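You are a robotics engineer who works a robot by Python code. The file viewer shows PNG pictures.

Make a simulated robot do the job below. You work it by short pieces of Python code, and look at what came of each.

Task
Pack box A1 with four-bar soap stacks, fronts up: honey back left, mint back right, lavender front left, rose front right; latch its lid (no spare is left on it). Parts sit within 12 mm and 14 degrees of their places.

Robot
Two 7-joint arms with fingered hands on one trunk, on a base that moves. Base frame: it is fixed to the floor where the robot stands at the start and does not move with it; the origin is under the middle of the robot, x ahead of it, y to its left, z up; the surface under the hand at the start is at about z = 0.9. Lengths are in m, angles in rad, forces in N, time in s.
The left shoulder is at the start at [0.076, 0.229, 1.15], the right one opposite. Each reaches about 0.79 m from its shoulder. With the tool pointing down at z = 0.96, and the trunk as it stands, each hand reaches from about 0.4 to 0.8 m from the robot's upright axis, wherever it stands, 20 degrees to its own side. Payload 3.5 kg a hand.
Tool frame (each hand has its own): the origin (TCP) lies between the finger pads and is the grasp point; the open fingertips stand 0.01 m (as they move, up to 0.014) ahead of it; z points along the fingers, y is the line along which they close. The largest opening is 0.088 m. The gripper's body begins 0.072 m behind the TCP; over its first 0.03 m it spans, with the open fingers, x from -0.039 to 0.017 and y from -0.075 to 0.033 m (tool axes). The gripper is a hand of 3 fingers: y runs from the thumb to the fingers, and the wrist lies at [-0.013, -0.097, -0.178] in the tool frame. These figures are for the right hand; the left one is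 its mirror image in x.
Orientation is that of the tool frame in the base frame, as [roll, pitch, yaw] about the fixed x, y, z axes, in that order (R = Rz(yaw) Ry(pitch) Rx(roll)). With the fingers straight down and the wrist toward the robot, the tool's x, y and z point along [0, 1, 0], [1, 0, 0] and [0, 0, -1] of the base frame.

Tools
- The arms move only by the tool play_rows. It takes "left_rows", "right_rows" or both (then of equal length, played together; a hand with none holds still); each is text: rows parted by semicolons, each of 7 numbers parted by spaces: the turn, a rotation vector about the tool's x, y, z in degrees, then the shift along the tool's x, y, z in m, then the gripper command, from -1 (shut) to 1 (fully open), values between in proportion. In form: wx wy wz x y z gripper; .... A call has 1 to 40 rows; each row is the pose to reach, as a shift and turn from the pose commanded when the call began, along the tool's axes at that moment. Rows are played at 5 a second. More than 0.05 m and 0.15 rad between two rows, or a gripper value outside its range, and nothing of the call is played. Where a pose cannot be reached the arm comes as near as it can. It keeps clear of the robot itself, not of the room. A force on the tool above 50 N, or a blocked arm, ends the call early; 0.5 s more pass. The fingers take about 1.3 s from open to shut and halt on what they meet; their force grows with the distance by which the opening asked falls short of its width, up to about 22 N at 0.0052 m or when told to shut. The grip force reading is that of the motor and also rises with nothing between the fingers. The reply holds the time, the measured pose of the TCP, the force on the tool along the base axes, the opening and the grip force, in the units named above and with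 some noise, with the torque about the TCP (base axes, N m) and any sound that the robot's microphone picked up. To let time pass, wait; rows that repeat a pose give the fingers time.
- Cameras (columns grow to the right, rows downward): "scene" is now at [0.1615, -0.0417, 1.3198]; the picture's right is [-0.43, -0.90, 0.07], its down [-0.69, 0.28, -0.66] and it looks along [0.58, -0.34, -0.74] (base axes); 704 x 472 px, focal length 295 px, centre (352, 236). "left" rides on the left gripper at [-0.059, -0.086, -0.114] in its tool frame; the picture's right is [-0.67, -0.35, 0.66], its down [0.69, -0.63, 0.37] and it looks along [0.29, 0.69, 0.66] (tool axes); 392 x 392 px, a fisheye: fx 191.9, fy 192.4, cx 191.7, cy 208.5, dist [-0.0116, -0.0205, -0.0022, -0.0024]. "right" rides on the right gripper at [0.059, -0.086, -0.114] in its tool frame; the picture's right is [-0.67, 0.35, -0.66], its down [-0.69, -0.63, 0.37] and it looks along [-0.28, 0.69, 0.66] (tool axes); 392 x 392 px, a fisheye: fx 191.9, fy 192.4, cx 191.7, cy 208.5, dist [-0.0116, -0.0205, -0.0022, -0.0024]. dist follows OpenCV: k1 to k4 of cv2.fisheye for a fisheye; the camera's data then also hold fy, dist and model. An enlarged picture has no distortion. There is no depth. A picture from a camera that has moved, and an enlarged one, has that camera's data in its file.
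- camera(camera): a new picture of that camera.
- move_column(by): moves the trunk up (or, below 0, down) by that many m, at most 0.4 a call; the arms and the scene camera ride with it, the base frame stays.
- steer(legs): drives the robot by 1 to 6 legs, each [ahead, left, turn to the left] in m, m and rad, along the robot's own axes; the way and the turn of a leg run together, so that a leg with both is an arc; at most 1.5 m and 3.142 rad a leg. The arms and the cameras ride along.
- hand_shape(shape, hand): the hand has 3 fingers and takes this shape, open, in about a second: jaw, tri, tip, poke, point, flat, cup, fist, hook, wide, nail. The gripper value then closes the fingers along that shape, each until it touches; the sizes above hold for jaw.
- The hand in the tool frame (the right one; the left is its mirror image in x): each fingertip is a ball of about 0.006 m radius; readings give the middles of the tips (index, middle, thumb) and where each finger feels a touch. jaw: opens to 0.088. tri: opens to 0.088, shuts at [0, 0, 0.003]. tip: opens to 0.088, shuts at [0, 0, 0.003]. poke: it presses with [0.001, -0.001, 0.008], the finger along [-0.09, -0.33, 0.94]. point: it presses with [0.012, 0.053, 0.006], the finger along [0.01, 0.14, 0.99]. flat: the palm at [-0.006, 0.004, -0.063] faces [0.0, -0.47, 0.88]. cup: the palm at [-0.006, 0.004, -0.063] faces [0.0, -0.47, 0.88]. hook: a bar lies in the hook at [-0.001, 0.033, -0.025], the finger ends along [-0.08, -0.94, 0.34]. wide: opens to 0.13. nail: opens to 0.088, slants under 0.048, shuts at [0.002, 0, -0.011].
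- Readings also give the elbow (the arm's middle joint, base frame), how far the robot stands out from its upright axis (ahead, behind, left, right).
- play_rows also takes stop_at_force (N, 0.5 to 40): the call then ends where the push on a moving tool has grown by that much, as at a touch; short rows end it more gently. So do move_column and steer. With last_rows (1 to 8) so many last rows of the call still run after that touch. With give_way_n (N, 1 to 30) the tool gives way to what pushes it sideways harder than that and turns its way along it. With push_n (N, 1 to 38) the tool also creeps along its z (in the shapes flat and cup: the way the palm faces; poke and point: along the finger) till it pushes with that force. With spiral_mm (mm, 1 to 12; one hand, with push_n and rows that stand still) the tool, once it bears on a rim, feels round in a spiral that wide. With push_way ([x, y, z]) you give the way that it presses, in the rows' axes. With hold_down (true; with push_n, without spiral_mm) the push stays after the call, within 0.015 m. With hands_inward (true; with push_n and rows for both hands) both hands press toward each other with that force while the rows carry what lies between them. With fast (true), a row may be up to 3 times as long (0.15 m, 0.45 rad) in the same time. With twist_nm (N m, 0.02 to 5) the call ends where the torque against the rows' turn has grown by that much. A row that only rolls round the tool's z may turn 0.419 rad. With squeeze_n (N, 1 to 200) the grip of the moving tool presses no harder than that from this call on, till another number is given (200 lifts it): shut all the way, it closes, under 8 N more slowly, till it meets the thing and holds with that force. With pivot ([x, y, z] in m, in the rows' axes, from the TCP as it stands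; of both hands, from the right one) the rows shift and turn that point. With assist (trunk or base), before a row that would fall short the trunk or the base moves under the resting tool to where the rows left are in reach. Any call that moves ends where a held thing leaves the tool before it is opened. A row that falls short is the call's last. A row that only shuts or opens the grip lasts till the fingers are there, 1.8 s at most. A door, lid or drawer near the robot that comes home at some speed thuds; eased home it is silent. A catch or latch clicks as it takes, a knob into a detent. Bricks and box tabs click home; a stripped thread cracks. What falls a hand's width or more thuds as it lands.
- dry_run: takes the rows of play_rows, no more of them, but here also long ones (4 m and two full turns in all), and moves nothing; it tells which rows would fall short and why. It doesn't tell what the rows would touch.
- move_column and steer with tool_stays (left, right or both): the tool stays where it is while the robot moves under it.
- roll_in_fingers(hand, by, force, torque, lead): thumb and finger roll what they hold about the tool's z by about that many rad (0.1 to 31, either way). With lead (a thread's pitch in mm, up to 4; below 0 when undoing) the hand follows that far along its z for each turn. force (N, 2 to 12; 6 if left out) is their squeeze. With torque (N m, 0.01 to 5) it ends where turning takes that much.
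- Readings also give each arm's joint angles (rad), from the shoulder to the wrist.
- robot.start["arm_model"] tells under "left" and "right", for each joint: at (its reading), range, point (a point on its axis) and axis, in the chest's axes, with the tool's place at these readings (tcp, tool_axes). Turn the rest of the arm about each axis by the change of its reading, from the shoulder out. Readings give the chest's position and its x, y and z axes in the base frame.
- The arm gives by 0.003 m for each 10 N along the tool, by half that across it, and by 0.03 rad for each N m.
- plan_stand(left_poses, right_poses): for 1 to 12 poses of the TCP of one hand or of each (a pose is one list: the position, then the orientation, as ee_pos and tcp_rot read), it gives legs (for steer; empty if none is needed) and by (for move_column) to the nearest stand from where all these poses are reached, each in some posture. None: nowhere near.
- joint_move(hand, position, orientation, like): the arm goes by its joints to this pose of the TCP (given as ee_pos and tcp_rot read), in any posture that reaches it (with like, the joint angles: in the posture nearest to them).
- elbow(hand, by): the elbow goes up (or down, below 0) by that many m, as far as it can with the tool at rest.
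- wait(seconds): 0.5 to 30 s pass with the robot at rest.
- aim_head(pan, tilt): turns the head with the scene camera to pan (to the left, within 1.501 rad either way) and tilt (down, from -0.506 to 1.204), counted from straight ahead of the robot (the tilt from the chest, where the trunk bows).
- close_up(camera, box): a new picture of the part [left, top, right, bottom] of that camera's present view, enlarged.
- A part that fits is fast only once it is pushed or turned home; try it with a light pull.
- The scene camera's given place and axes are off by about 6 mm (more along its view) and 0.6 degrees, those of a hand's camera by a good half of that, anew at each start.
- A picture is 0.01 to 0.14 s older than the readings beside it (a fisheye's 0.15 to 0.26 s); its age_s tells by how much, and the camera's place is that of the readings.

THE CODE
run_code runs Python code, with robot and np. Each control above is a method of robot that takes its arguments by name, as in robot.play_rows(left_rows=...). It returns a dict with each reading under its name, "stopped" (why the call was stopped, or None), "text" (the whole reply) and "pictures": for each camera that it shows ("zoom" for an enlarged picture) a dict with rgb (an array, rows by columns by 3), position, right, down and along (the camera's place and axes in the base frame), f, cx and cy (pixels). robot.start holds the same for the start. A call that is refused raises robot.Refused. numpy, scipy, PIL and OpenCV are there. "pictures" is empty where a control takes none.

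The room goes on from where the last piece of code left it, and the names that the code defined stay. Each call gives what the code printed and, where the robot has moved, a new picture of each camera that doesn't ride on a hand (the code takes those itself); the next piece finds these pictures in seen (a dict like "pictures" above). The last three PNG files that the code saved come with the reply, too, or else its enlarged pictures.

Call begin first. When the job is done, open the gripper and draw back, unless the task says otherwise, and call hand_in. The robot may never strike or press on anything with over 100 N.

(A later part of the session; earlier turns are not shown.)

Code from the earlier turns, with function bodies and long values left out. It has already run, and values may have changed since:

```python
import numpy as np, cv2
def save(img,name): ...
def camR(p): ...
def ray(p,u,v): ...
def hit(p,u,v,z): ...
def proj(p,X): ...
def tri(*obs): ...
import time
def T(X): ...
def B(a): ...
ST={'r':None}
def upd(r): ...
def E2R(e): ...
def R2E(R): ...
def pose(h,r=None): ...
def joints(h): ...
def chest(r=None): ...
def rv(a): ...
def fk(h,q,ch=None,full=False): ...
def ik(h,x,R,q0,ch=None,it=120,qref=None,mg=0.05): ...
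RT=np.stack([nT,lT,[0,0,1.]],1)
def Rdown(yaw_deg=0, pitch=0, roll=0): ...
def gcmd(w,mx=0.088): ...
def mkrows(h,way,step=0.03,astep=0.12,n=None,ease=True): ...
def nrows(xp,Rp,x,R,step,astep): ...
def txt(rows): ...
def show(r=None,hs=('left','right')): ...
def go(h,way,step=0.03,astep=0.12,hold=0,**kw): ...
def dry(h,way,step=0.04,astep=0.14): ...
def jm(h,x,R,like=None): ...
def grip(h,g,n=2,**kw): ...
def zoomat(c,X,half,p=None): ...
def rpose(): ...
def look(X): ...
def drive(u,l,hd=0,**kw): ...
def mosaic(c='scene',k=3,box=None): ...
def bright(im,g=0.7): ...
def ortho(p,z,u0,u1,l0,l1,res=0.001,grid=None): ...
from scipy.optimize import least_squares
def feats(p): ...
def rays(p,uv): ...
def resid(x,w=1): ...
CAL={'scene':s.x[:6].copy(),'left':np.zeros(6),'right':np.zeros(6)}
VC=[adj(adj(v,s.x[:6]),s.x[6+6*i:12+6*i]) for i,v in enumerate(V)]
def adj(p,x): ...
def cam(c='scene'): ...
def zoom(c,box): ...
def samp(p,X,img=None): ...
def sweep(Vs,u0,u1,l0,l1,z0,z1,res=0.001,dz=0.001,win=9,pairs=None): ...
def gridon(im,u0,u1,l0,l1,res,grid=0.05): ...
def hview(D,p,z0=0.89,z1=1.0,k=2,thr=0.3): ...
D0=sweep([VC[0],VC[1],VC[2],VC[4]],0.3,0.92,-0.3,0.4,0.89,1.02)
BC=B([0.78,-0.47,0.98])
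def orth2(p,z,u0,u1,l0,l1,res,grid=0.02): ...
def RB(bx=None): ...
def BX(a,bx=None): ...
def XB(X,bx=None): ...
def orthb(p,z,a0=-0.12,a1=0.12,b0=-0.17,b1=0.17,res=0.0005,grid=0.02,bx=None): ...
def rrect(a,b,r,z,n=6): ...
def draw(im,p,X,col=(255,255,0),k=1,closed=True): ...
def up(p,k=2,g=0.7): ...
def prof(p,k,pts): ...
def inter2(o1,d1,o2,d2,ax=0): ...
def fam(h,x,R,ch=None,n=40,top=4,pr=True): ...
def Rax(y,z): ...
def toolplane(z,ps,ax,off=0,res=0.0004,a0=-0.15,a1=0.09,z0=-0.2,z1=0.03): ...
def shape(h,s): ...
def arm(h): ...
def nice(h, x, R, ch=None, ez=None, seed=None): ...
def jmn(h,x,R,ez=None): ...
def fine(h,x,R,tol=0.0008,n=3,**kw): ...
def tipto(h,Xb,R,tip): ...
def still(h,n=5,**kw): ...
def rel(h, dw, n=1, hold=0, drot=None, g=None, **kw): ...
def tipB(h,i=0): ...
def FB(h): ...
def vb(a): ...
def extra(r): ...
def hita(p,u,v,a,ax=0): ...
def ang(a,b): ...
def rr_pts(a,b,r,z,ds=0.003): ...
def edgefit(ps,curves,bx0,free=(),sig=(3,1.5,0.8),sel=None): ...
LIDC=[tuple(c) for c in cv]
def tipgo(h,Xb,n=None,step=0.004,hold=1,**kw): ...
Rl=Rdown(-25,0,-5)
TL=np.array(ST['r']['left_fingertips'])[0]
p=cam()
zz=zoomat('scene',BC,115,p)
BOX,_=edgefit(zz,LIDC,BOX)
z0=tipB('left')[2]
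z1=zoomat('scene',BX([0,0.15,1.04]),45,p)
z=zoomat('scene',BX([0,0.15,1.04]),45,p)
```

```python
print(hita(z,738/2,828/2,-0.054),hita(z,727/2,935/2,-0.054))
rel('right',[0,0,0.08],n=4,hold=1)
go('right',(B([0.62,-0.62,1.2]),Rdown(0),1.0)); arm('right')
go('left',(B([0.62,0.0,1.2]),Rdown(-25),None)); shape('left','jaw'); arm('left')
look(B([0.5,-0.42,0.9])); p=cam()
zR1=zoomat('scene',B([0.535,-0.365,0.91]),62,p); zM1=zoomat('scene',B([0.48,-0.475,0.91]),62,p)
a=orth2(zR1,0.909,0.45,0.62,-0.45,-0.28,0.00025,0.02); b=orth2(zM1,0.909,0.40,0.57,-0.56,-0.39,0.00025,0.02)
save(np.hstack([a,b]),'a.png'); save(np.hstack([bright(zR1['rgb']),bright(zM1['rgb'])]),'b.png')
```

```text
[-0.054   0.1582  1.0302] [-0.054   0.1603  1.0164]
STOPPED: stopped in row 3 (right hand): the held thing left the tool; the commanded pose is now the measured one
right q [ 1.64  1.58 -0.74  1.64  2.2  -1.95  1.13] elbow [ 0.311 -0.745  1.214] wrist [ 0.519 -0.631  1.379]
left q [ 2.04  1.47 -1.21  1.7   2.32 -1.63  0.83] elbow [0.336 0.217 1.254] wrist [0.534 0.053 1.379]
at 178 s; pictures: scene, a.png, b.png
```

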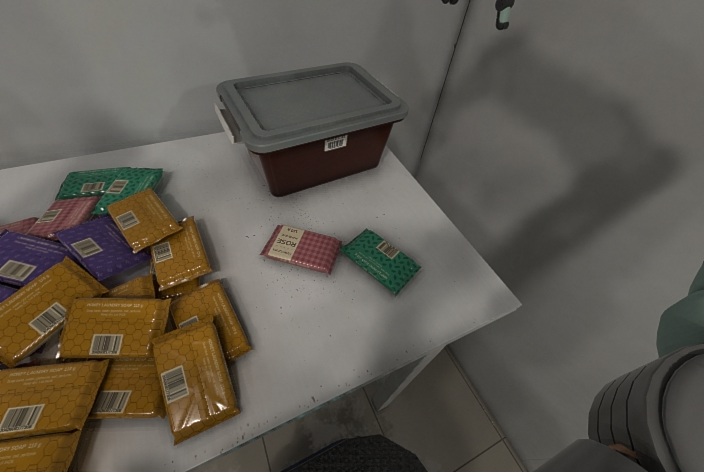

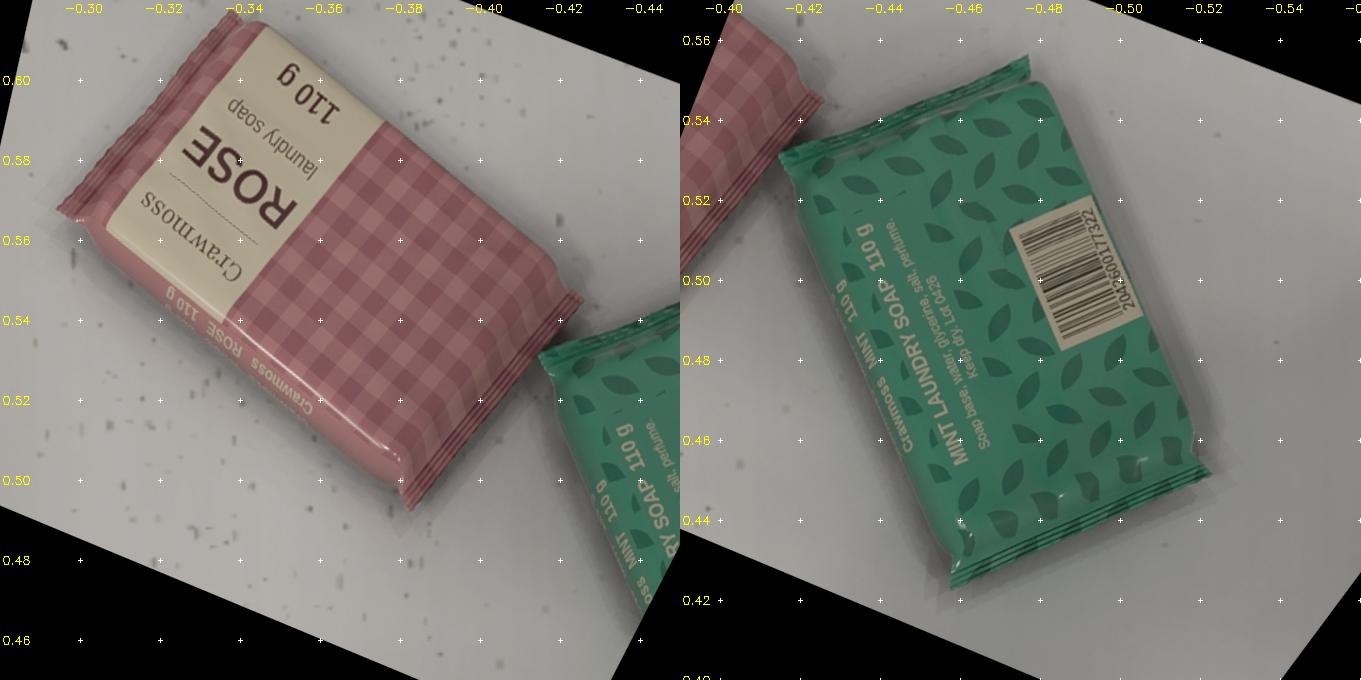

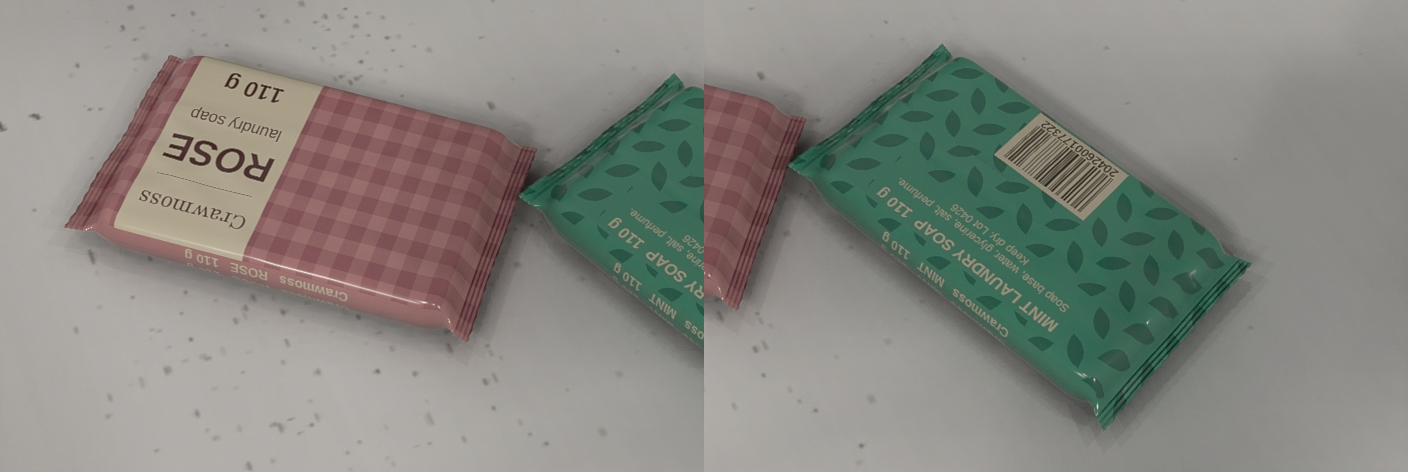

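```python
def Hat(D,u,l,r=8):
    i=int(round((D['u1']-u)/D['res'])); j=int(round((D['l1']-l)/D['res'])); return np.median(D['H'][i-r:i+r+1,j-r:j+r+1])
print(Hat(D0,0.37,0.2),Hat(D0,0.86,0.27),Hat(D0,0.54,0.18),Hat(D0,0.40,-0.01),Hat(D0,0.83,-0.05))
lib6=r'''
TH=0.0185; TRES=0.0004; TA,TB=0.045,0.0285
TPL=globals().get('TPL',{})
_gx,_gy=np.meshgrid(np.arange(-TA,TA+1e-9,TRES),np.arange(TB,-TB-1e-9,-TRES))
TG=np.stack([_gx,_gy,np.full_like(_gx,TH/2)],-1)
def barpose(u,l,z,yaw,n=(0,0,1)):
    # yaw: direction of the text (bar X) in the table frame
    n=np.array(n,float); n/=np.linalg.norm(n); x=np.array([np.cos(np.radians(yaw)),np.sin(np.radians(yaw)),0]); x[2]=-(x@n)/n[2]; x/=np.linalg.norm(x)
    return B([u,l,z]),RT@np.stack([x,np.cross(n,x),n],1)
def gray(p):
    if 'g' not in p: p['g']=np.log(p['rgb'].astype(np.float32).mean(2)+12)
    return p['g']
def face(p,bp,img=None): return samp(p,TG@bp[1].T+bp[0],img)
def hp(a,s):
    b=cv2.GaussianBlur(a,(0,0),s)-cv2.GaussianBlur(a,(0,0),s*3+2)
    return b/np.sqrt(cv2.GaussianBlur(b*b,(0,0),s*3+5)+0.012**2)
def mktpl(name,p,bp): TPL[name]=face(p,bp,gray(p)); return face(p,bp)
def bmove(bp,x): return bp[0]+x[:3],rv(x[3:6])@bp[1]
def barfit(ps,name,bp,sigs=(5,3,1.8,1.2),flat=False,zfix=False,mask=None,search=0):
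    ps=ps if isinstance(ps,list) else [ps]; t=TPL[name]
    W0=np.ones_like(t) if mask is None else mask(_gx,_gy).astype(np.float32)
    if search:
        Tn=hp(t,2.5)*W0; best=(-9,bp); m=int(search/TRES)
        gx,gy=np.meshgrid((np.arange(t.shape[1]+2*m)-m)*TRES-TA,TB-(np.arange(t.shape[0]+2*m)-m)*TRES); GG=np.stack([gx,gy,np.full_like(gx,TH/2)],-1)
        for dy in np.radians(np.arange(-12,13,2)):
            R=bp[1]@rv([0,0,dy]); I=hp(samp(ps[0],GG@R.T+bp[0],gray(ps[0])),2.5)
            c=cv2.matchTemplate(I.astype(np.float32),Tn.astype(np.float32),cv2.TM_CCORR); i,j=np.unravel_index(c.argmax(),c.shape)
            if c.max()>best[0]: best=(c.max(),(bp[0]+R@np.array([(j-m)*TRES,-(i-m)*TRES,0]),R))
        bp=best[1]; sigs=[s for s in sigs if s<4]
    idx=[0,1,2,3,4,5]
    if flat: idx=[0,1,2,5]
    if zfix: idx.remove(2)
    st=np.array([2e-4]*3+[4e-3]*3)
    for sg in sigs:
        Tn=hp(t,sg)
        f=lambda b:np.stack([hp(face(p,b,gray(p)),sg) for p in ps])
        for it in range(6):
            I=f(bp); e=I-Tn
            le=np.stack([cv2.GaussianBlur(a*a,(0,0),10) for a in e]); w=W0/(0.15+le)**2; w[:,:4]=0;w[:,-4:]=0;w[:,:,:4]=0;w[:,:,-4:]=0
            J=[]
            for k in idx:
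                d=np.zeros(6); d[k]=st[k]; J.append(((f(bmove(bp,d))-f(bmove(bp,-d)))/2).ravel())
            J=np.array(J).T; Jw=J*w.ravel()[:,None]; A=J.T@Jw
            dx=-np.linalg.solve(A+1e-5*np.trace(A)*np.eye(len(idx)),Jw.T@e.ravel()); dx*=min(1.3,15/np.abs(dx).max())
            d=np.zeros(6); d[idx]=dx*st[idx]; bp=bmove(bp,d)
            if np.abs(dx).max()<0.2: break
    I=f(bp); sc=[round(float((a*Tn*W0).sum()/np.sqrt((a*a*W0).sum()*(Tn*Tn*W0).sum())),2) for a in I]
    return bp,sc
def bstr(bp,box=False):
    R=(RB() if box else RT).T@bp[1]; c=XB(bp[0]) if box else T(bp[0])
    return 'c %s yaw %.1f n %s'%(c.round(4),np.degrees(np.arctan2(R[1,0],R[0,0])),R[:,2].round(3))
def drawbar(im,p,bp,k=1,col=(255,255,0),off=(0,0)):
    q=dict(p); q['cx']=p['cx']-off[0]; q['cy']=p['cy']-off[1]
    draw(im,q,np.array([[.057,.034,0],[-.057,.034,0],[-.057,-.034,0],[.057,-.034,0]])@bp[1].T+bp[0],col,k)
    draw(im,q,np.array([[TA,TB,TH/2],[-TA,TB,TH/2],[-TA,-TB,TH/2],[TA,-TB,TH/2]])@bp[1].T+bp[0],(0,255,255),k); return im
def frompx(cs,u1,l1,res):
    # corners clockwise from the text's top left, in an ortho picture
    c=np.array([[u1-y*res,l1-x*res] for x,y in cs]); d=(c[1]-c[0])+(c[2]-c[3]); e=(c[0]-c[3])+(c[1]-c[2])
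    y=np.degrees(np.arctan2(d[1],d[0])); return c.mean(0),y
'''
open('lib6.py','w').write(lib6); exec(lib6)
BAR={}
c,y=frompx([(412,511),(57,208),(238,9),(584,298)],0.62,-0.28,0.00025); BAR['R1']=barpose(*c,0.90925,y); a=mktpl('roseF',zR1,BAR['R1'])
c,y=frompx([(951-680,588),(779-680,153),(1028-680,55),(1212-680,473)],0.57,-0.39,0.00025); BAR['M1']=barpose(*c,0.90925,y); b=mktpl('mintB',zM1,BAR['M1'])
for k,n in (('R1','roseF'),('M1','mintB')):
    print(k,bstr(BAR[k])); t0=time.time(); bp,sc=barfit([VC[0],VC[1],VC[2],VC[5]],n,BAR[k]); print(bstr(bp),sc,time.time()-t0)
save(np.hstack([bright(a),bright(b)]),'a.png')
```

```text
0.916 0.916 0.916 0.932 0.916
R1 c [ 0.5559 -0.3607  0.9092] yaw 49.8 n [0. 0. 1.]
c [ 0.5579 -0.3612  0.9064] yaw 49.8 n [-0.007  0.004  1.   ] [0.94, 0.98, 0.96, 0.92] 2.704782247543335
M1 c [ 0.4907 -0.4681  0.9092] yaw 22.7 n [0. 0. 1.]
c [ 0.4922 -0.4693  0.9064] yaw 22.9 n [-0.008  0.003  1.   ] [0.89, 0.96, 0.95, 0.87] 2.4771900177001953
at 178 s; pictures: a.png
```

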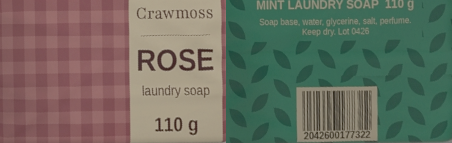

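```python
lib6=lib6.replace('TH=0.0185','TH=0.016'); open('lib6.py','w').write(lib6); exec(lib6)
def reproj(p,c,z0,z1): u,v=proj(p,B([c[0],c[1],z0])); return T(hit(p,u,v,z1))
c,y=frompx([(412,511),(57,208),(238,9),(584,298)],0.62,-0.28,0.00025); BAR['R1']=barpose(*reproj(zR1,c,0.909,0.908),y); mktpl('roseF',zR1,BAR['R1'])
c,y=frompx([(951-680,588),(779-680,153),(1028-680,55),(1212-680,473)],0.57,-0.39,0.00025); BAR['M1']=barpose(*reproj(zM1,c,0.909,0.908),y); mktpl('mintB',zM1,BAR['M1'])
for k,n in (('R1','roseF'),('M1','mintB')):
    bp,sc=barfit([VC[0],VC[1],VC[2],VC[5]],n,BAR[k]); print(bstr(BAR[k]),'|',bstr(bp),sc)
# backs of the other scents: the barcode sits at the same place on all of them
bc=lambda x,y:(abs(x)<0.019)&(y<-0.001)
def planeat(D,u,l,r=18):
    i=int(round((D['u1']-u)/D['res'])); j=int(round((D['l1']-l)/D['res'])); s=np.s_[i-r:i+r+1,j-r:j+r+1]
    A=np.c_[D['U'][s].ravel()-u,D['L'][s].ravel()-l,np.ones(D['U'][s].size)]; h=D['H'][s].ravel(); w=np.ones(len(h))
    for it in range(8):
        c=np.linalg.lstsq(A*w[:,None],h*w,rcond=None)[0]; w=1/(1+((A@c-h)/0.001)**2)
    n=np.array([-c[0],-c[1],1]); n/=np.linalg.norm(n); return c[2],n
def guess(u,l,yaw):
    z,n=planeat(D0,u,l); c=np.array([u,l,z])-n*TH/2; return barpose(*c,yaw,n)
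G={'H0':(0.369,0.204,82),'R2':(0.861,0.269,98),'L1':(0.651,0.156,106)}
for k,g in G.items():
    BAR[k]=guess(*g); print(k,bstr(BAR[k]))
    bp,sc=barfit([VC[0],VC[2],VC[4]],'mintB',BAR[k],mask=bc,sigs=(5,3,2),search=0.008); print('  ',bstr(bp),sc); BAR[k]=bp
im=bright(VC[4]['rgb']).copy()
for k in G: drawbar(im,VC[4],BAR[k])
save(cv2.resize(im[440:1080,700:1320],None,fx=1.6,fy=1.6),'a.png')
for pt in (-25,0,25):
    b=nice('right',BAR['R1'][0]+[0,0,0.004],Rdown(-40,pt)); print(pt,None if b is None else (b[1].round(2),b[2].round(2),b[3]))
```

```text
c [ 0.5566 -0.3609  0.908 ] yaw 49.8 n [0. 0. 1.] | c [ 0.5568 -0.361   0.9074] yaw 49.8 n [-0.001  0.     1.   ] [0.97, 0.99, 0.97, 0.93]
c [ 0.4912 -0.4686  0.908 ] yaw 22.7 n [0. 0. 1.] | c [ 0.4914 -0.4687  0.9075] yaw 22.7 n [-0.002  0.001  1.   ] [0.94, 0.98, 0.96, 0.9]
H0 c [0.3691 0.204  0.9079] yaw 82.0 n [-0.008  0.002  1.   ]
   c [0.3687 0.2058 0.9075] yaw 80.2 n [-0.016 -0.005  1.   ] [0.82, 0.83, 0.81]
R2 c [0.8609 0.269  0.9081] yaw 98.0 n [ 0.007 -0.001  1.   ]
   c [0.8627 0.2702 0.908 ] yaw 97.1 n [ 0.005 -0.005  1.   ] [0.82, 0.83, 0.82]
L1 c [0.651  0.1557 0.9578] yaw 106.0 n [0.003 0.036 0.999]
   c [0.6512 0.1599 0.9577] yaw 107.4 n [-0.002  0.038  0.999] [0.84, 0.85, 0.84]
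-25 (array([ 2.25,  0.51, -2.09,  1.81,  2.26, -1.81,  2.67]), array([ 0.46, -0.46,  1.27]), np.float64(0.3322822561066836))
0 None
25 None
at 178 s; pictures: a.png
```

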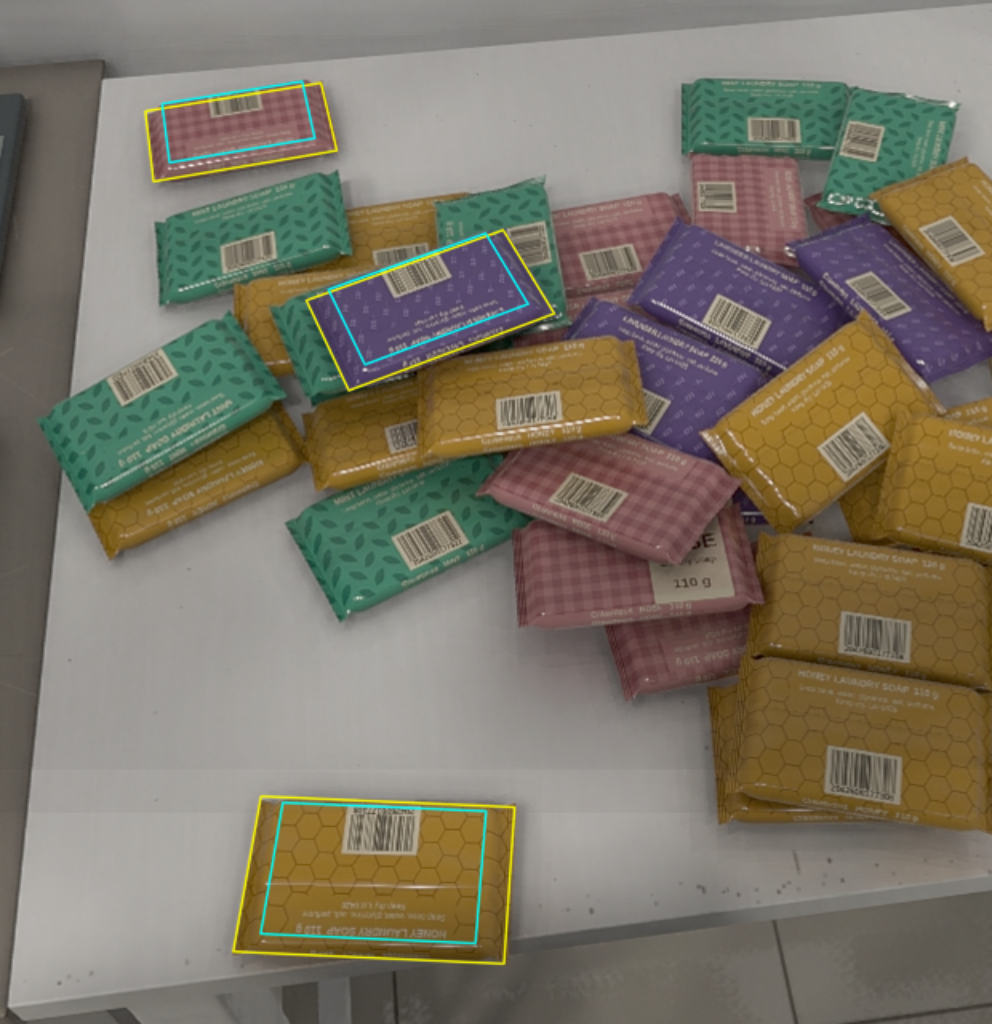

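```python
mktpl('honeyB',VC[0],BAR['H0']); mktpl('roseB',VC[0],BAR['R2']); mktpl('lavB',VC[0],BAR['L1'])
G={'Ha':(0.598,0.112,-88),'Hb':(0.565,-0.035,-60),'Hc':(0.675,-0.155,-162),'Hd':(0.513,-0.115,-112),'He':(0.465,-0.04,-108),'Hf':(0.40,-0.015,-105),'Hg':(0.425,-0.188,180),'Hh':(0.608,-0.188,-175),
'L2':(0.657,-0.012,-125),'L3':(0.603,0.03,-135),'L4':(0.648,-0.097,-155),'R3':(0.54,0.075,-128),'R4':(0.497,0.073,-90),'R5':(0.745,-0.035,175),'R6':(0.73,0.055,-85),
'M2':(0.625,0.30,118),'M3':(0.755,0.26,-86),'M4':(0.775,-0.125,152),'M5':(0.828,-0.065,-102),'M7':(0.548,0.18,-68)}
KIND={k:{'H':'honeyB','L':'lavB','R':'roseB','M':'mintB'}[k[0]] for k in list(G)+list(BAR)}; KIND['R1']=KIND['R4']='roseF'
t0=time.time()
for k,g in G.items():
    g0=guess(*g)
    if k=='R4': z,n=planeat(D0,0.49,0.10,10); g0=barpose(g[0],g[1],z-0.008,g[2],n)
    if k=='L3': z,n=planeat(D0,0.595,0.025,12); g0=barpose(g[0],g[1],z-0.008,g[2],n)
    if k=='R6': g0=barpose(g[0],g[1],0.908,g[2])
    bp,sc=barfit([VC[4],VC[2],VC[0]],KIND[k],g0,search=0.016); print(k,bstr(bp),sc); BAR[k]=bp
print(time.time()-t0)
im=bright(VC[4]['rgb']).copy()[440:1020,700:1560]; im=cv2.resize(im,None,fx=1.8,fy=1.8,interpolation=cv2.INTER_CUBIC)
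for k in G:
    drawbar(im,VC[4],BAR[k],k=1.8,off=(700,440)); u,v=(proj(VC[4],BAR[k][0])-[700,440])*1.8; cv2.putText(im,k,(int(u)-10,int(v)),0,0.7,(255,255,255),2)
save(im,'a.png')
```

```text
Ha c [0.5936 0.1132 0.9454] yaw -92.5 n [0.178 0.09  0.98 ] [0.72, 0.71, 0.74]
Hb c [ 0.564  -0.0363  0.9365] yaw -59.4 n [-0.344 -0.095  0.934] [0.81, 0.81, 0.84]
Hc c [ 0.6769 -0.1491  0.9394] yaw -161.8 n [-0.008  0.009  1.   ] [0.75, 0.71, 0.74]
Hd c [ 0.508  -0.1118  0.9337] yaw -113.7 n [-0.351  0.134  0.927] [0.8, 0.78, 0.84]
He c [ 0.4602 -0.0364  0.9235] yaw -107.9 n [-0.011 -0.007  1.   ] [0.78, 0.78, 0.81]
Hf c [ 0.395  -0.014   0.9235] yaw -107.9 n [-0.013 -0.009  1.   ] [0.8, 0.8, 0.82]
Hg c [ 0.4199 -0.186   0.921 ] yaw -179.0 n [-0.311  0.003  0.95 ] [0.8, 0.78, 0.82]
Hh c [ 0.6079 -0.1864  0.9233] yaw -175.7 n [-0.01   0.011  1.   ] [0.61, 0.58, 0.59]
L2 c [ 0.6497 -0.0117  0.9334] yaw -122.8 n [-0.11  -0.181  0.977] [0.83, 0.78, 0.77]
L3 c [0.6055 0.0474 0.9286] yaw -129.0 n [-0.13   0.104  0.986] [0.53, 0.55, 0.54]
L4 c [ 0.6468 -0.0947  0.9322] yaw -151.1 n [ 0.072 -0.281  0.957] [0.81, 0.77, 0.74]
R3 c [0.5433 0.0795 0.9312] yaw -128.4 n [0.208 0.037 0.977] [0.74, 0.74, 0.71]
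R4 c [0.5    0.0741 0.9246] yaw -92.8 n [0.225 0.035 0.974] [0.57, 0.57, 0.62]
R5 c [ 0.7414 -0.0329  0.9168] yaw 169.1 n [ 0.192 -0.031  0.981] [0.84, 0.85, 0.76]
R6 c [0.7284 0.0556 0.9078] yaw -84.2 n [ 0.012 -0.005  1.   ] [0.64, 0.5, 0.49]
M2 c [0.624  0.3052 0.9296] yaw 115.0 n [-0.051  0.114  0.992] [0.94, 0.93, 0.95]
M3 c [0.7555 0.2603 0.9167] yaw -86.3 n [-0.014  0.187  0.982] [0.9, 0.86, 0.87]
M4 c [ 0.7674 -0.1264  0.9236] yaw 154.6 n [-0.005  0.003  1.   ] [0.8, 0.79, 0.75]
M5 c [ 0.8277 -0.0685  0.9077] yaw -100.8 n [-0.001  0.     1.   ] [0.86, 0.82, 0.81]
M7 c [0.5502 0.1778 0.9076] yaw -67.9 n [0.001 0.    1.   ] [0.81, 0.77, 0.8]
22.04072904586792
at 178 s; pictures: a.png
```

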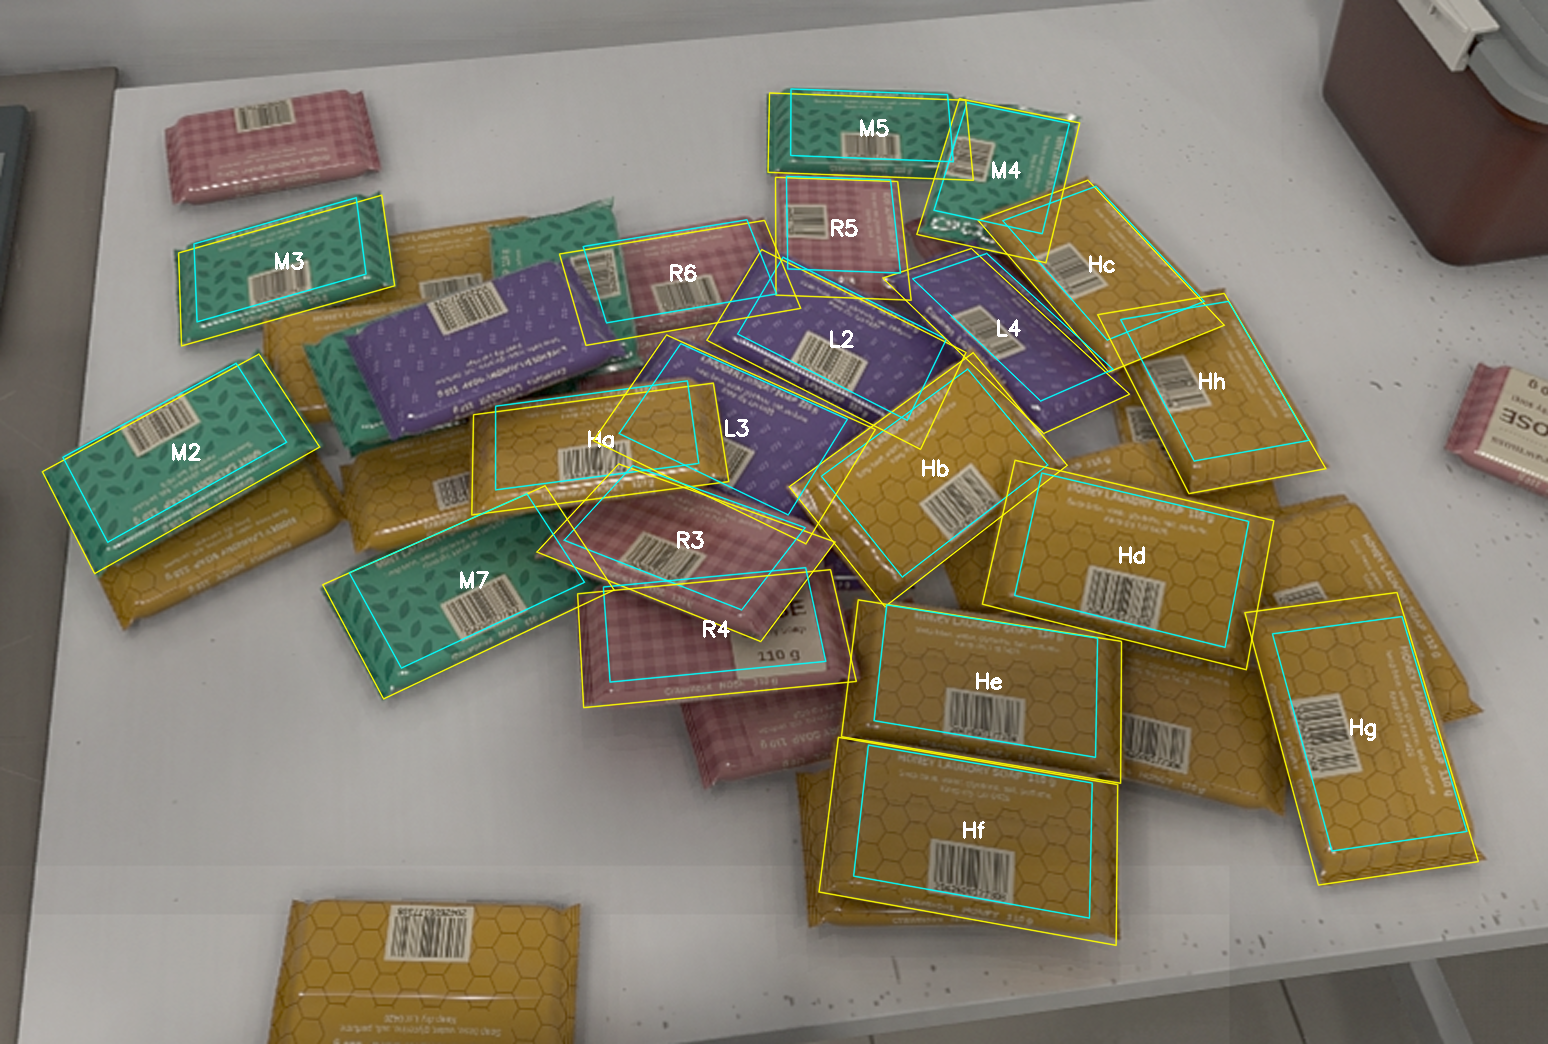

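```python
lib7=r'''
def seg(a,b,ra,rb,n=5): return [list(np.array(a)+(np.array(b)-np.array(a))*s)+[ra+(rb-ra)*s] for s in np.linspace(0,1,n)]
def handsph(h,w):
    # spheres (mm) of the right hand at opening w; part labels
    d=(w-0.066)*500; S=[];L=[]
    def add(lb,s): S.extend(s); L.extend([lb]*len(s))
    add('ttip',[[0,-38.7-d,3,6],[0,-43.5-d,7.5,3]])
    add('thumb',seg([0,-40-d*.95,-3],[0,-42.5-d*.85,-12],6.3,7,3)+seg([0,-41.5-d*.8,-16],[1,-38-d*.5,-40],7,8.5,6)+seg([3,-34-d*.45,-50],[7,-25-d*.1,-72],11,13,4))
    add('ftip',[[5.1,38.9+d,3.2,6],[5,43.5+d,8.5,3],[-9.1,39.7+d,3.2,6],[-9,44+d,8.5,3]])
    add('index',seg([5.5,42+d*.9,-5],[8,42+d*.6,-27],6.5,7,5)+seg([8,42+d*.6,-27],[11,27,-65],7,7.5,7))
    add('middle',seg([-9.5,46+d*.9,-8],[-11,50+d*.6,-32],6.5,7,5)+seg([-11,50+d*.6,-32],[-14,27,-68],7,7.5,7))
    add('palm',seg([6,18,-72],[-3,-38,-96],12,15,6)+seg([-18,18,-72],[-22,-38,-96],12,15,6))
    ax=np.array([0,0.6,0.8]); e2=np.array([0,0.8,-0.6]); W=np.array([-12.6,-96.9,-177.8])
    for t in np.radians(np.arange(0,360,20)):
        for s,r in ((84,24),(72,28),(60,25)): add('flange',[list(W+ax*s+r*(np.cos(t)*np.array([1,0,0])+np.sin(t)*e2))+[6]])
    add('wrist',[list(W+ax*35)+[34],list(W)+[46]])
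    add('cam',[[64,-95,-123,19]]+seg([15,-72,-114],[52,-90,-120],7,7,4))
    S=np.array(S,float)/1000
    if h=='left': S[:,0]*=-1
    return S,np.array(L)
def sd_rbox(P,hx,r):
    q=np.abs(P)-(np.array(hx)-r); return np.linalg.norm(np.maximum(q,0),axis=-1)+np.minimum(q.max(-1),0)-r
def sd_bar(P,bp):
    p=(P-bp[0])@bp[1]
    return np.minimum(sd_rbox(p,(0.051,0.0325,0.008),0.003),sd_rbox(p,(0.057,0.033,0.001),0.0009))
def clear_hand(h,x,R,w,bars,table=True):
    S,L=handsph(h,w); P=S[:,:3]@R.T+x; out=[]
    for k,bp in bars.items():
        d=sd_bar(P,bp)-S[:,3]; i=d.argmin(); out.append((round(float(d[i])*1000,1),k,str(L[i])))
    if table: d=P[:,2]-S[:,3]-0.9; i=d.argmin(); out.append((round(float(d[i])*1000,1),'table',str(L[i])))
    return sorted(out)
_b=np.array([[x,y,z] for x in np.linspace(-.049,.049,15) for y in np.linspace(-.031,.031,9) for z in (-.0065,.0065)]+[[x,y,0] for x in (-.056,.056) for y in np.linspace(-.032,.032,9)])
def clear_bar(bp,bars):
    P=_b@bp[1].T+bp[0]; return sorted((round(float(sd_bar(P,b).min())*1000-1.2,1),k) for k,b in bars.items())
def grasp_on(bp,yaw_near,s=0.0,pitch=0,roll=0,dz=0.003,dy=0):
    # tool pose over a bar; the bar's centre lies at tool x = s
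    X,Y,Z=bp[1].T; yd=RT@np.array([np.cos(np.radians(yaw_near)),np.sin(np.radians(yaw_near)),0])
    y=Y if Y@yd>0 else -Y; z=-Z; R=np.stack([np.cross(y,z),y,z],1)
    ball=bp[0]-R[:,0]*s+Z*(dz-0.003)+y*dy
    R=R@rv([0,np.radians(pitch),0])@rv([np.radians(roll),0,0])
    return ball-R[:,2]*0.003,R
def chest_at(by,u=None,l=None):
    p,hd=rpose(); u=p[0] if u is None else u; l=p[1] if l is None else l
    return B([u+0.0205-0.232*by,l,1.12+1.02*by]),RT@rv([0,np.radians(10-47*by),0])
def nstr(b): return None if b is None else '%s elbow %s mg %.2f'%(b[1].round(2),b[2].round(2),b[3])
'''
open('lib7.py','w').write(lib7); exec(lib7)
for by in (0,0.08,0.16):
    x,R=grasp_on(BAR['R1'],-40,-0.015); print(by,'R1 right',nstr(nice('right',x,R,chest_at(by))))
x,R=grasp_on(BAR['M1'],-67,-0.02,dz=0.0045); print('M1',nstr(nice('left',x,R)),clear_hand('left',x,R,0.078,BAR)[:3])
for u in (0.55,0.6,0.65):
  for zz_ in (1.12,1.2):
    print(u,zz_,'L',nstr(nice('left',B([u,-0.25,zz_]),Rax([1,0,0],[0,-1,0]))),'R',nstr(nice('right',B([u,-0.25,zz_]),Rax([1,0,0],[0,1,0]))))
for k in ['Hc','Hd','Hb','Ha','L1','L2','L3','L4','R3','R4','R5','M2','M3','M4']:
    oth={a:b for a,b in BAR.items() if a!=k}
    blk={}
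    for dz in (0.003,0.006,0.01,0.015,0.02,0.03):
        for d,a in clear_bar((BAR[k][0]+[0,0,dz],BAR[k][1]),oth):
            if d<-1.5 and dz>0.004: blk[a]=min(d,blk.get(a,0))
    print(k,blk)
```

```text
0 R1 right [ 2.19  0.68 -2.05  2.04  1.81 -1.56  2.95] elbow [ 0.45 -0.51  1.27] mg 0.05
0.08 R1 right None
0.16 R1 right [ 0.74  0.38 -0.96  1.64  0.98 -2.29  2.54] elbow [ 0.34 -0.55  1.08] mg 0.46
M1 [ 1.8   0.22 -1.4   1.54  1.49 -1.05  0.93] elbow [ 0.48 -0.08  1.13] mg 0.63 [(1.0, 'table', 'ftip'), (5.8, 'M1', 'ttip'), (23.3, 'R1', 'ttip')]
0.55 1.12 L [ 0.79  0.61 -0.37  2.35  0.94 -0.98  2.21] elbow [0.37 0.13 0.92] mg 0.36 R [ 0.76  0.64 -0.34  2.36  0.96 -0.96  2.19] elbow [ 0.37 -0.63  0.92] mg 0.35
0.55 1.2 L [ 1.06  0.72 -0.34  2.33  1.08 -1.1   2.44] elbow [0.42 0.14 0.99] mg 0.39 R [ 1.03  0.76 -0.31  2.34  1.1  -1.08  2.42] elbow [ 0.42 -0.64  0.99] mg 0.37
0.6 1.12 L [ 0.86  0.63 -0.39  2.16  1.   -0.84  2.07] elbow [0.39 0.13 0.93] mg 0.55 R [ 0.84  0.66 -0.37  2.17  1.03 -0.83  2.06] elbow [ 0.39 -0.63  0.94] mg 0.54
0.6 1.2 L [ 1.09  0.73 -0.37  2.14  1.12 -0.95  2.27] elbow [0.43 0.13 1.  ] mg 0.57 R [ 1.07  0.76 -0.35  2.15  1.14 -0.94  2.25] elbow [ 0.42 -0.63  1.  ] mg 0.56
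0.65 1.12 L [ 0.96  0.66 -0.44  1.96  1.09 -0.71  1.92] elbow [0.41 0.12 0.96] mg 0.75 R [ 0.94  0.69 -0.42  1.97  1.12 -0.69  1.9 ] elbow [ 0.4  -0.62  0.96] mg 0.74
0.65 1.2 L [ 1.16  0.73 -0.42  1.94  1.19 -0.82  2.08] elbow [0.44 0.13 1.02] mg 0.77 R [ 1.14  0.76 -0.41  1.95  1.22 -0.8   2.07] elbow [ 0.43 -0.63  1.02] mg 0.76
Hc {}
Hd {'Hg': -2.5}
Hb {'Hd': -2.3}
Ha {'L1': -8.6}
L1 {}
L2 {'L4': -9.1, 'Hb': -5.0}
L3 {'Ha': -9.2, 'Hb': -8.2}
L4 {'Hc': -7.9}
R3 {'Ha': -9.2}
R4 {'R3': -9.2}
R5 {'L2': -8.1, 'L4': -1.9}
M2 {}
M3 {}
M4 {'Hc': -8.9}
at 178 s; pictures: none, as the robot has not moved
```

```python
def zoombar(c,bp,p=None,m=1.15):
    p=p or cam(c); uv=proj(p,np.array([[sx*.057,sy*.034,0] for sx in (-1,1) for sy in (-1,1)])@bp[1].T+bp[0]); H,W=p['rgb'].shape[:2]
    lo,hi=uv.min(0),uv.max(0); c0=(lo+hi)/2; half=max((hi-lo)[0],(hi-lo)[1]*W/H)/2*m; half=min(half,W/2-1); hv=half*H/W
    u=np.clip(c0[0],half,W-half); v=np.clip(c0[1],hv,H-hv)
    return zoom(c,[u-half,v-hv,u+half,v+hv])
OBS={'left':[],'right':[]}
def calobs(c,keys):
    p=cam(c)
    for k in keys:
        uv=proj(p,BAR[k][0])
        if np.hypot(uv[0]-192,uv[1]-208)>150: continue
        z=zoombar(c,BAR[k],p); bp,sc=barfit(z,KIND[k],BAR[k],search=0.008)
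        print(c,k,sc,(T(bp[0])-T(BAR[k][0])).round(4))
        if sc[0]>0.55:
            Pc=np.array([[sx*.04,sy*.025,TH/2] for sx in (-1,1) for sy in (-1,1)])
            d=(Pc@bp[1].T+bp[0]-p['position'])@camR(p); d/=np.linalg.norm(d,axis=1,keepdims=True)
            OBS[c].append((p['raw'],Pc@BAR[k][1].T+BAR[k][0],d))
    return p
def calsolve(c):
    def f(x):
        o=[]
        for raw,X,d in OBS[c]:
            q=adj(raw,x); e=(X-q['position'])@camR(q); n=np.linalg.norm(e,axis=1,keepdims=True); o.append(((e/n-d)*n).ravel()/0.0005)
        return np.r_[np.concatenate(o),x/np.array([.004]*3+[.007]*3)]
    s=least_squares(f,np.zeros(6),x_scale=0.001,loss='soft_l1'); print(c,s.x,'rms mm',np.sqrt((f(np.zeros(6))[:-6]**2).mean())*.5,np.sqrt((s.fun[:-6]**2).mean())*.5); return s.x
for k in ('R1','M1'): BAR[k],_=barfit([VC[0],VC[1],VC[2],VC[5]],KIND[k],BAR[k])
for X,R in [([0.54,-0.50,1.03],Rdown(15,0,0)),([0.60,-0.36,1.05],Rdown(60,0,10)),([0.58,-0.2,1.08],Rdown(60,0,0))]:
    print(dry('right',(B(X),R,None))[:60]); go('right',(B(X),R,None),hold=3); arm('right')
    p=calobs('right',['R1','M1','Hc','Hd','Hb','Hg','L4','He'])
CAL['right']=calsolve('right')
go('right',(B([0.62,-0.62,1.2]),Rdown(0),None)); arm('right')
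save(up(p),'a.png')
```

```text
every row is in reach
right fingertips at the last pose, as 
right q [ 1.25  1.68 -0.74  2.33  1.84 -1.4   1.25] elbow [ 0.283 -0.764  1.183] wrist [ 0.453 -0.53   1.212]
right R1 [0.99] [-0.0006 -0.003   0.005 ]
right M1 [0.97] [-0.0007 -0.0028  0.0048]
every row is in reach
right fingertips at the last pose, as 
right q [ 1.54  1.04 -0.85  1.82  2.18 -1.72  0.61] elbow [ 0.434 -0.659  1.142] wrist [ 0.574 -0.422  1.242]
right R1 [0.99] [ 0.0027 -0.0017  0.0067]
right Hc [0.75] [ 0.0007 -0.0042  0.0068]
right Hd [0.75] [ 0.0025 -0.0045  0.0074]
right Hb [0.76] [ 0.0025 -0.0022  0.0052]
right L4 [0.63] [ 0.002  -0.0022  0.0051]
every row is in reach
right fingertips at the last pose, as 
right q [ 1.72  0.7  -0.9   1.76  1.94 -1.59  0.88] elbow [ 0.478 -0.557  1.16 ] wrist [ 0.537 -0.29   1.264]
right Hc [0.8] [ 0.0002 -0.0037  0.0053]
right Hd [0.74] [ 0.0015 -0.0042  0.007 ]
right Hb [0.66] [ 0.002  -0.0027  0.0042]
right L4 [0.75] [ 0.0024 -0.0023  0.0028]
right He [0.81] [ 0.0022 -0.0049  0.0073]
right [-0.005  -0.0015  0.0029 -0.      0.0024 -0.0027] rms mm 2.1089800505525935 0.3430534724046149
right q [ 1.72  1.6  -0.87  1.62  2.19 -1.88  1.09] elbow [ 0.306 -0.741  1.221] wrist [ 0.525 -0.633  1.379]
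at 204 s; pictures: scene, a.png
```

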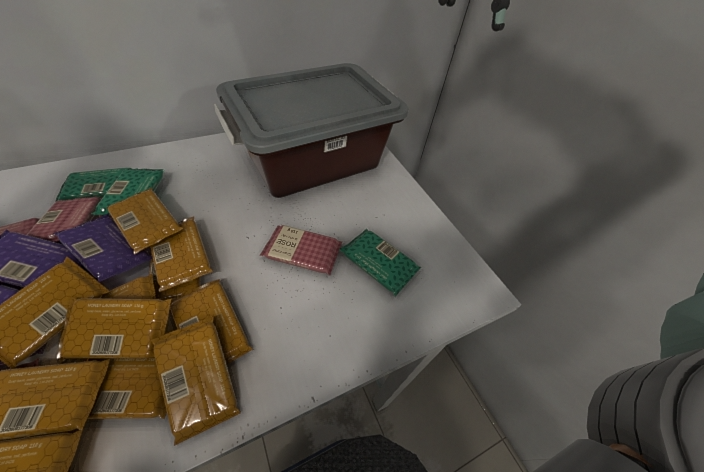

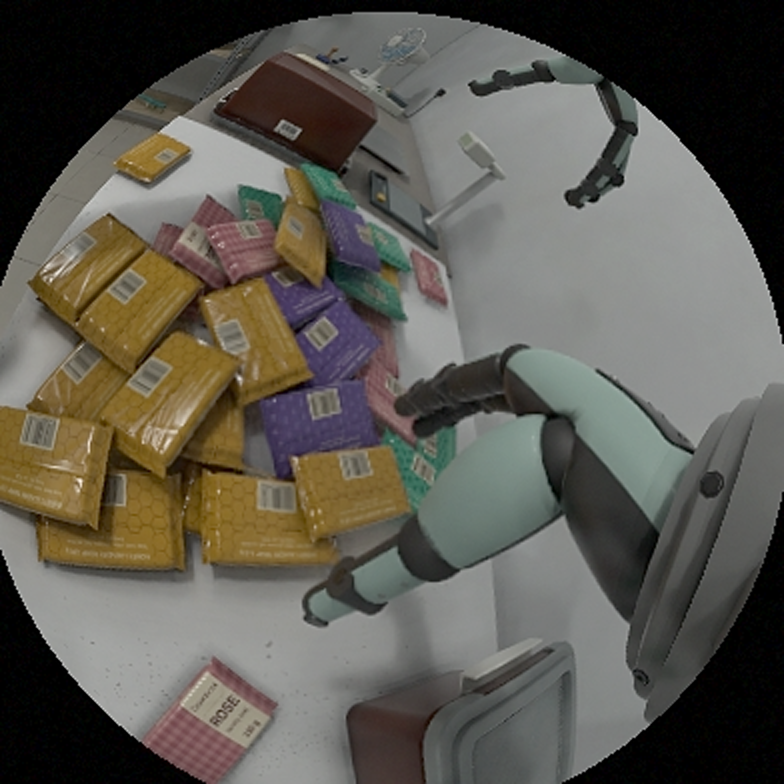

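```python
for X,R in [([0.64,0.05,1.09],Rdown(-10,0,0)),([0.60,-0.10,1.08],Rdown(-40,0,5))]:
    print(dry('left',(B(X),R,None))[:30]); go('left',(B(X),R,None),hold=3); arm('left')
    p=calobs('left',['R1','M1','Hc','Hd','Hb','Hg','L4','He','L2','R5','M4','Hh'])
xg,Rg=grasp_on(BAR['M1'],-67,-0.02,dz=0.005)
way=[(B([0.53,-0.3,1.09]),Rg,None),(xg+[0,0,0.07],Rg,gcmd(0.079))]
print(dry('left',way+[(xg,Rg,None)])[:200]); go('left',way,hold=3); arm('left')
p=calobs('left',['R1','M1'])
CAL['left']=calsolve('left')
save(up(p),'a.png'); show()
```

```text
every row is in reach
left fin
left q [ 1.79  1.59 -1.27  1.87  1.97 -1.35  0.96] elbow [0.311 0.247 1.218] wrist [0.543 0.085 1.269]
left Hc [0.77] [0.0011 0.     0.005 ]
left L4 [0.83] [ 0.0016 -0.0002  0.0042]
left L2 [0.85] [ 0.0019 -0.0002  0.0047]
left R5 [0.89] [ 0.0032 -0.0009  0.0037]
left M4 [0.84] [ 0.0018 -0.0009  0.0049]
every row is in reach
left fin
left q [ 1.87  1.3  -1.24  1.92  2.12 -1.38  0.79] elbow [0.383 0.196 1.225] wrist [ 0.545 -0.037  1.269]
left R1 [0.97] [ 0.0006 -0.0002  0.0036]
left Hc [0.8] [ 0.0011 -0.0004  0.0049]
left Hd [0.22] [0.0021 0.0023 0.016 ]
left Hb [0.5] [ 0.0021 -0.0001  0.0044]
left L4 [0.77] [ 0.0018 -0.0005  0.0041]
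left L2 [0.46] [ 0.0022 -0.0002  0.0037]
left R5 [0.12] [ 0.0075  0.0036 -0.0075]
left M4 [0.77] [ 0.001  -0.001   0.0054]
left Hh [0.63] [0.0011 0.0001 0.0049]
every row is in reach
left fingertips at the last pose, as now bent (base frame): [[0.286, -0.67, 0.91], [0.301, -0.671, 0.908], [0.291, -0.571, 0.911]]
left q [ 1.96  0.29 -1.35  1.57  1.69 -1.1   0.93] elbow [ 0.479 -0.079  1.178] wrist [ 0.481 -0.367  1.161]
left R1 [0.97] [ 0.0015 -0.0017  0.0038]
left M1 [0.96] [ 0.001  -0.0013  0.0039]
left [ 0.0034  0.0016  0.0021 -0.0035  0.0011 -0.0012] rms mm 2.213304592020929 0.4211917435017383
l T [ 0.5084 -0.4636  0.9811] y [ 0.387 -0.922 -0.001] z [-0.002 -0.    -1.   ] F [ 0.6 -0.6 -0.2] op 0.0772 gf 0.0
r T [ 0.6245 -0.6213  1.1977] y [ 1.     0.005 -0.001] z [-0.001  0.002 -1.   ] F [-0.5  1.   0. ] op 0.0855 gf 0.0
at 230 s; pictures: scene, a.png
```

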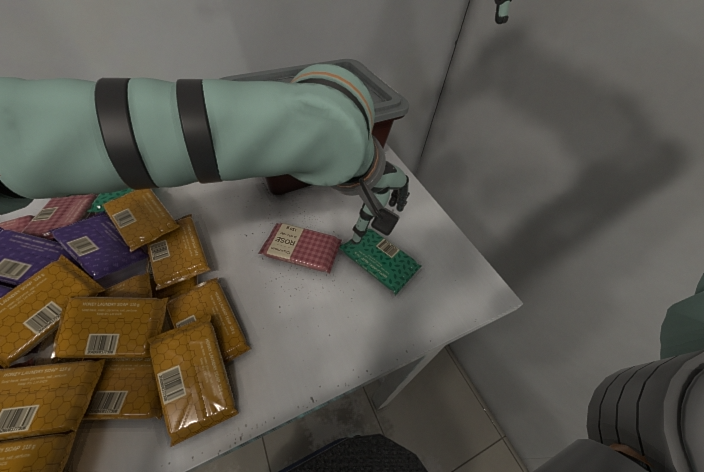

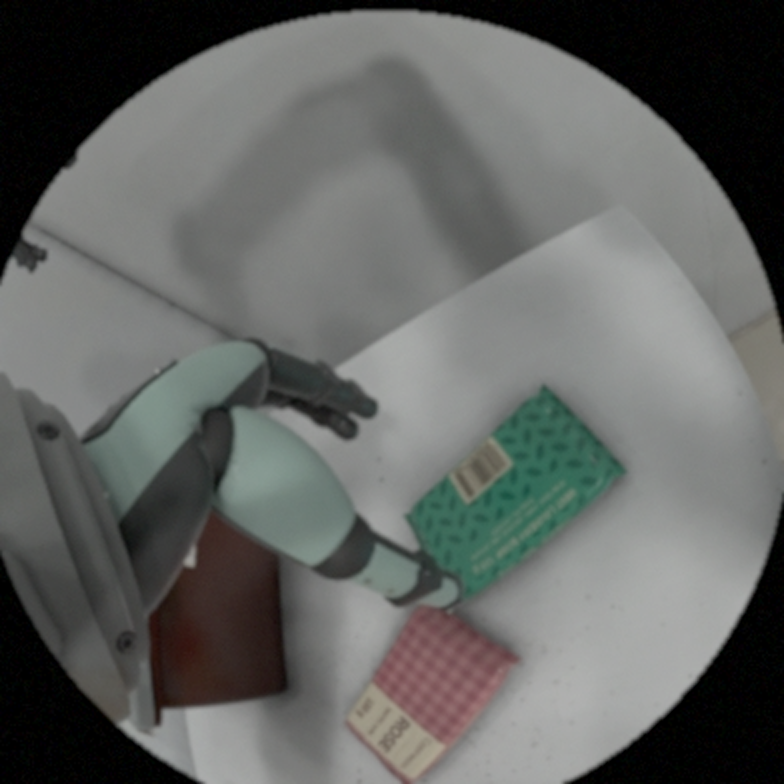

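```python
def inhand(h,bp):
    x,R=pose(h); return R.T@(bp[0]-x),R.T@bp[1]
def outhand(h,ih,ps=None):
    x,R=ps or pose(h); return x+R@ih[0],R@ih[1]
def ihstr(ih): return 'c(mm) %s X %s Z %s'%((ih[0]*1000).round(1),ih[1][:,0].round(3),ih[1][:,2].round(3))
def tips(h): print(h,'tips',(np.array(ST['r'][h+'_fingertips'])*1000).round(1).tolist(),'touch',[None if t is None else (np.array(t)*1000).round(1).tolist() for t in (ST['r'].get(h+'_touch') or [])],'op',ST['r'][h+'_opening'],'gf',ST['r'][h+'_grasp_force'])
go('left',(xg+[0,0,0.025],Rg,None),step=0.015,hold=1); fine('left',xg+[0,0,0.025],Rg)
x,R=pose('left'); go('left',(xg,Rg,None),step=0.004,stop_at_force=4); print('err',(pose('left')[0]-xg)*1000); tips('left')
grip('left',-1,n=2,squeeze_n=16); tips('left'); show(hs=['left'])
IH={'left':inhand('left',BAR['M1'])}; print(ihstr(IH['left']))
rel('left',[0,0,0.04],n=6,hold=2); tips('left'); show(hs=['left'])
z=zoombar('left',outhand('left',IH['left'])); bp,sc=barfit(z,'mintB',outhand('left',IH['left'])); print(ihstr(inhand('left',bp)),sc)
save(drawbar(up(z),z,bp,2),'a.png')
```

```text
err [-0.6985  0.3459 -1.1024]
left tips [[-5.6, 45.0, 2.7], [8.6, 45.8, 2.7], [-0.8, -45.8, 1.5]] touch [] op 0.0772 gf 0.3
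left tips [[-4.7, 37.8, 3.8], [8.4, 39.3, 2.7], [-0.3, -37.4, 2.5]] touch [[-4.3, 34.9, 4.6], [9.1, 35.2, 2.9], [-0.3, -34.1, 2.9]] op 0.0648 gf 15.9
l T [ 0.5089 -0.4611  0.9118] y [ 0.387 -0.922  0.004] z [ 0.004 -0.002 -1.   ] F [0.1 0.3 1. ] op 0.0648 gf 15.9
c(mm) [-19.1   0.2   4.3] X [1.    0.001 0.002] Z [ 0.002  0.002 -1.   ]
left tips [[-4.7, 37.8, 3.8], [9.0, 38.4, 3.0], [-0.3, -37.4, 2.5]] touch [[-5.1, 35.5, 4.2], [10.0, 35.1, 2.6], [-0.3, -33.6, 2.5]] op 0.0642 gf 15.8
l T [ 0.5093 -0.4615  0.9502] y [ 0.382 -0.924 -0.001] z [ 0.003  0.002 -1.   ] F [ 0.3  0.  -1.7] op 0.0642 gf 15.8
c(mm) [-19.4  -0.3   5.5] X [ 0.997  0.006 -0.071] Z [-0.07  -0.004 -0.998] [0.86]
at 237 s; pictures: scene, a.png
```

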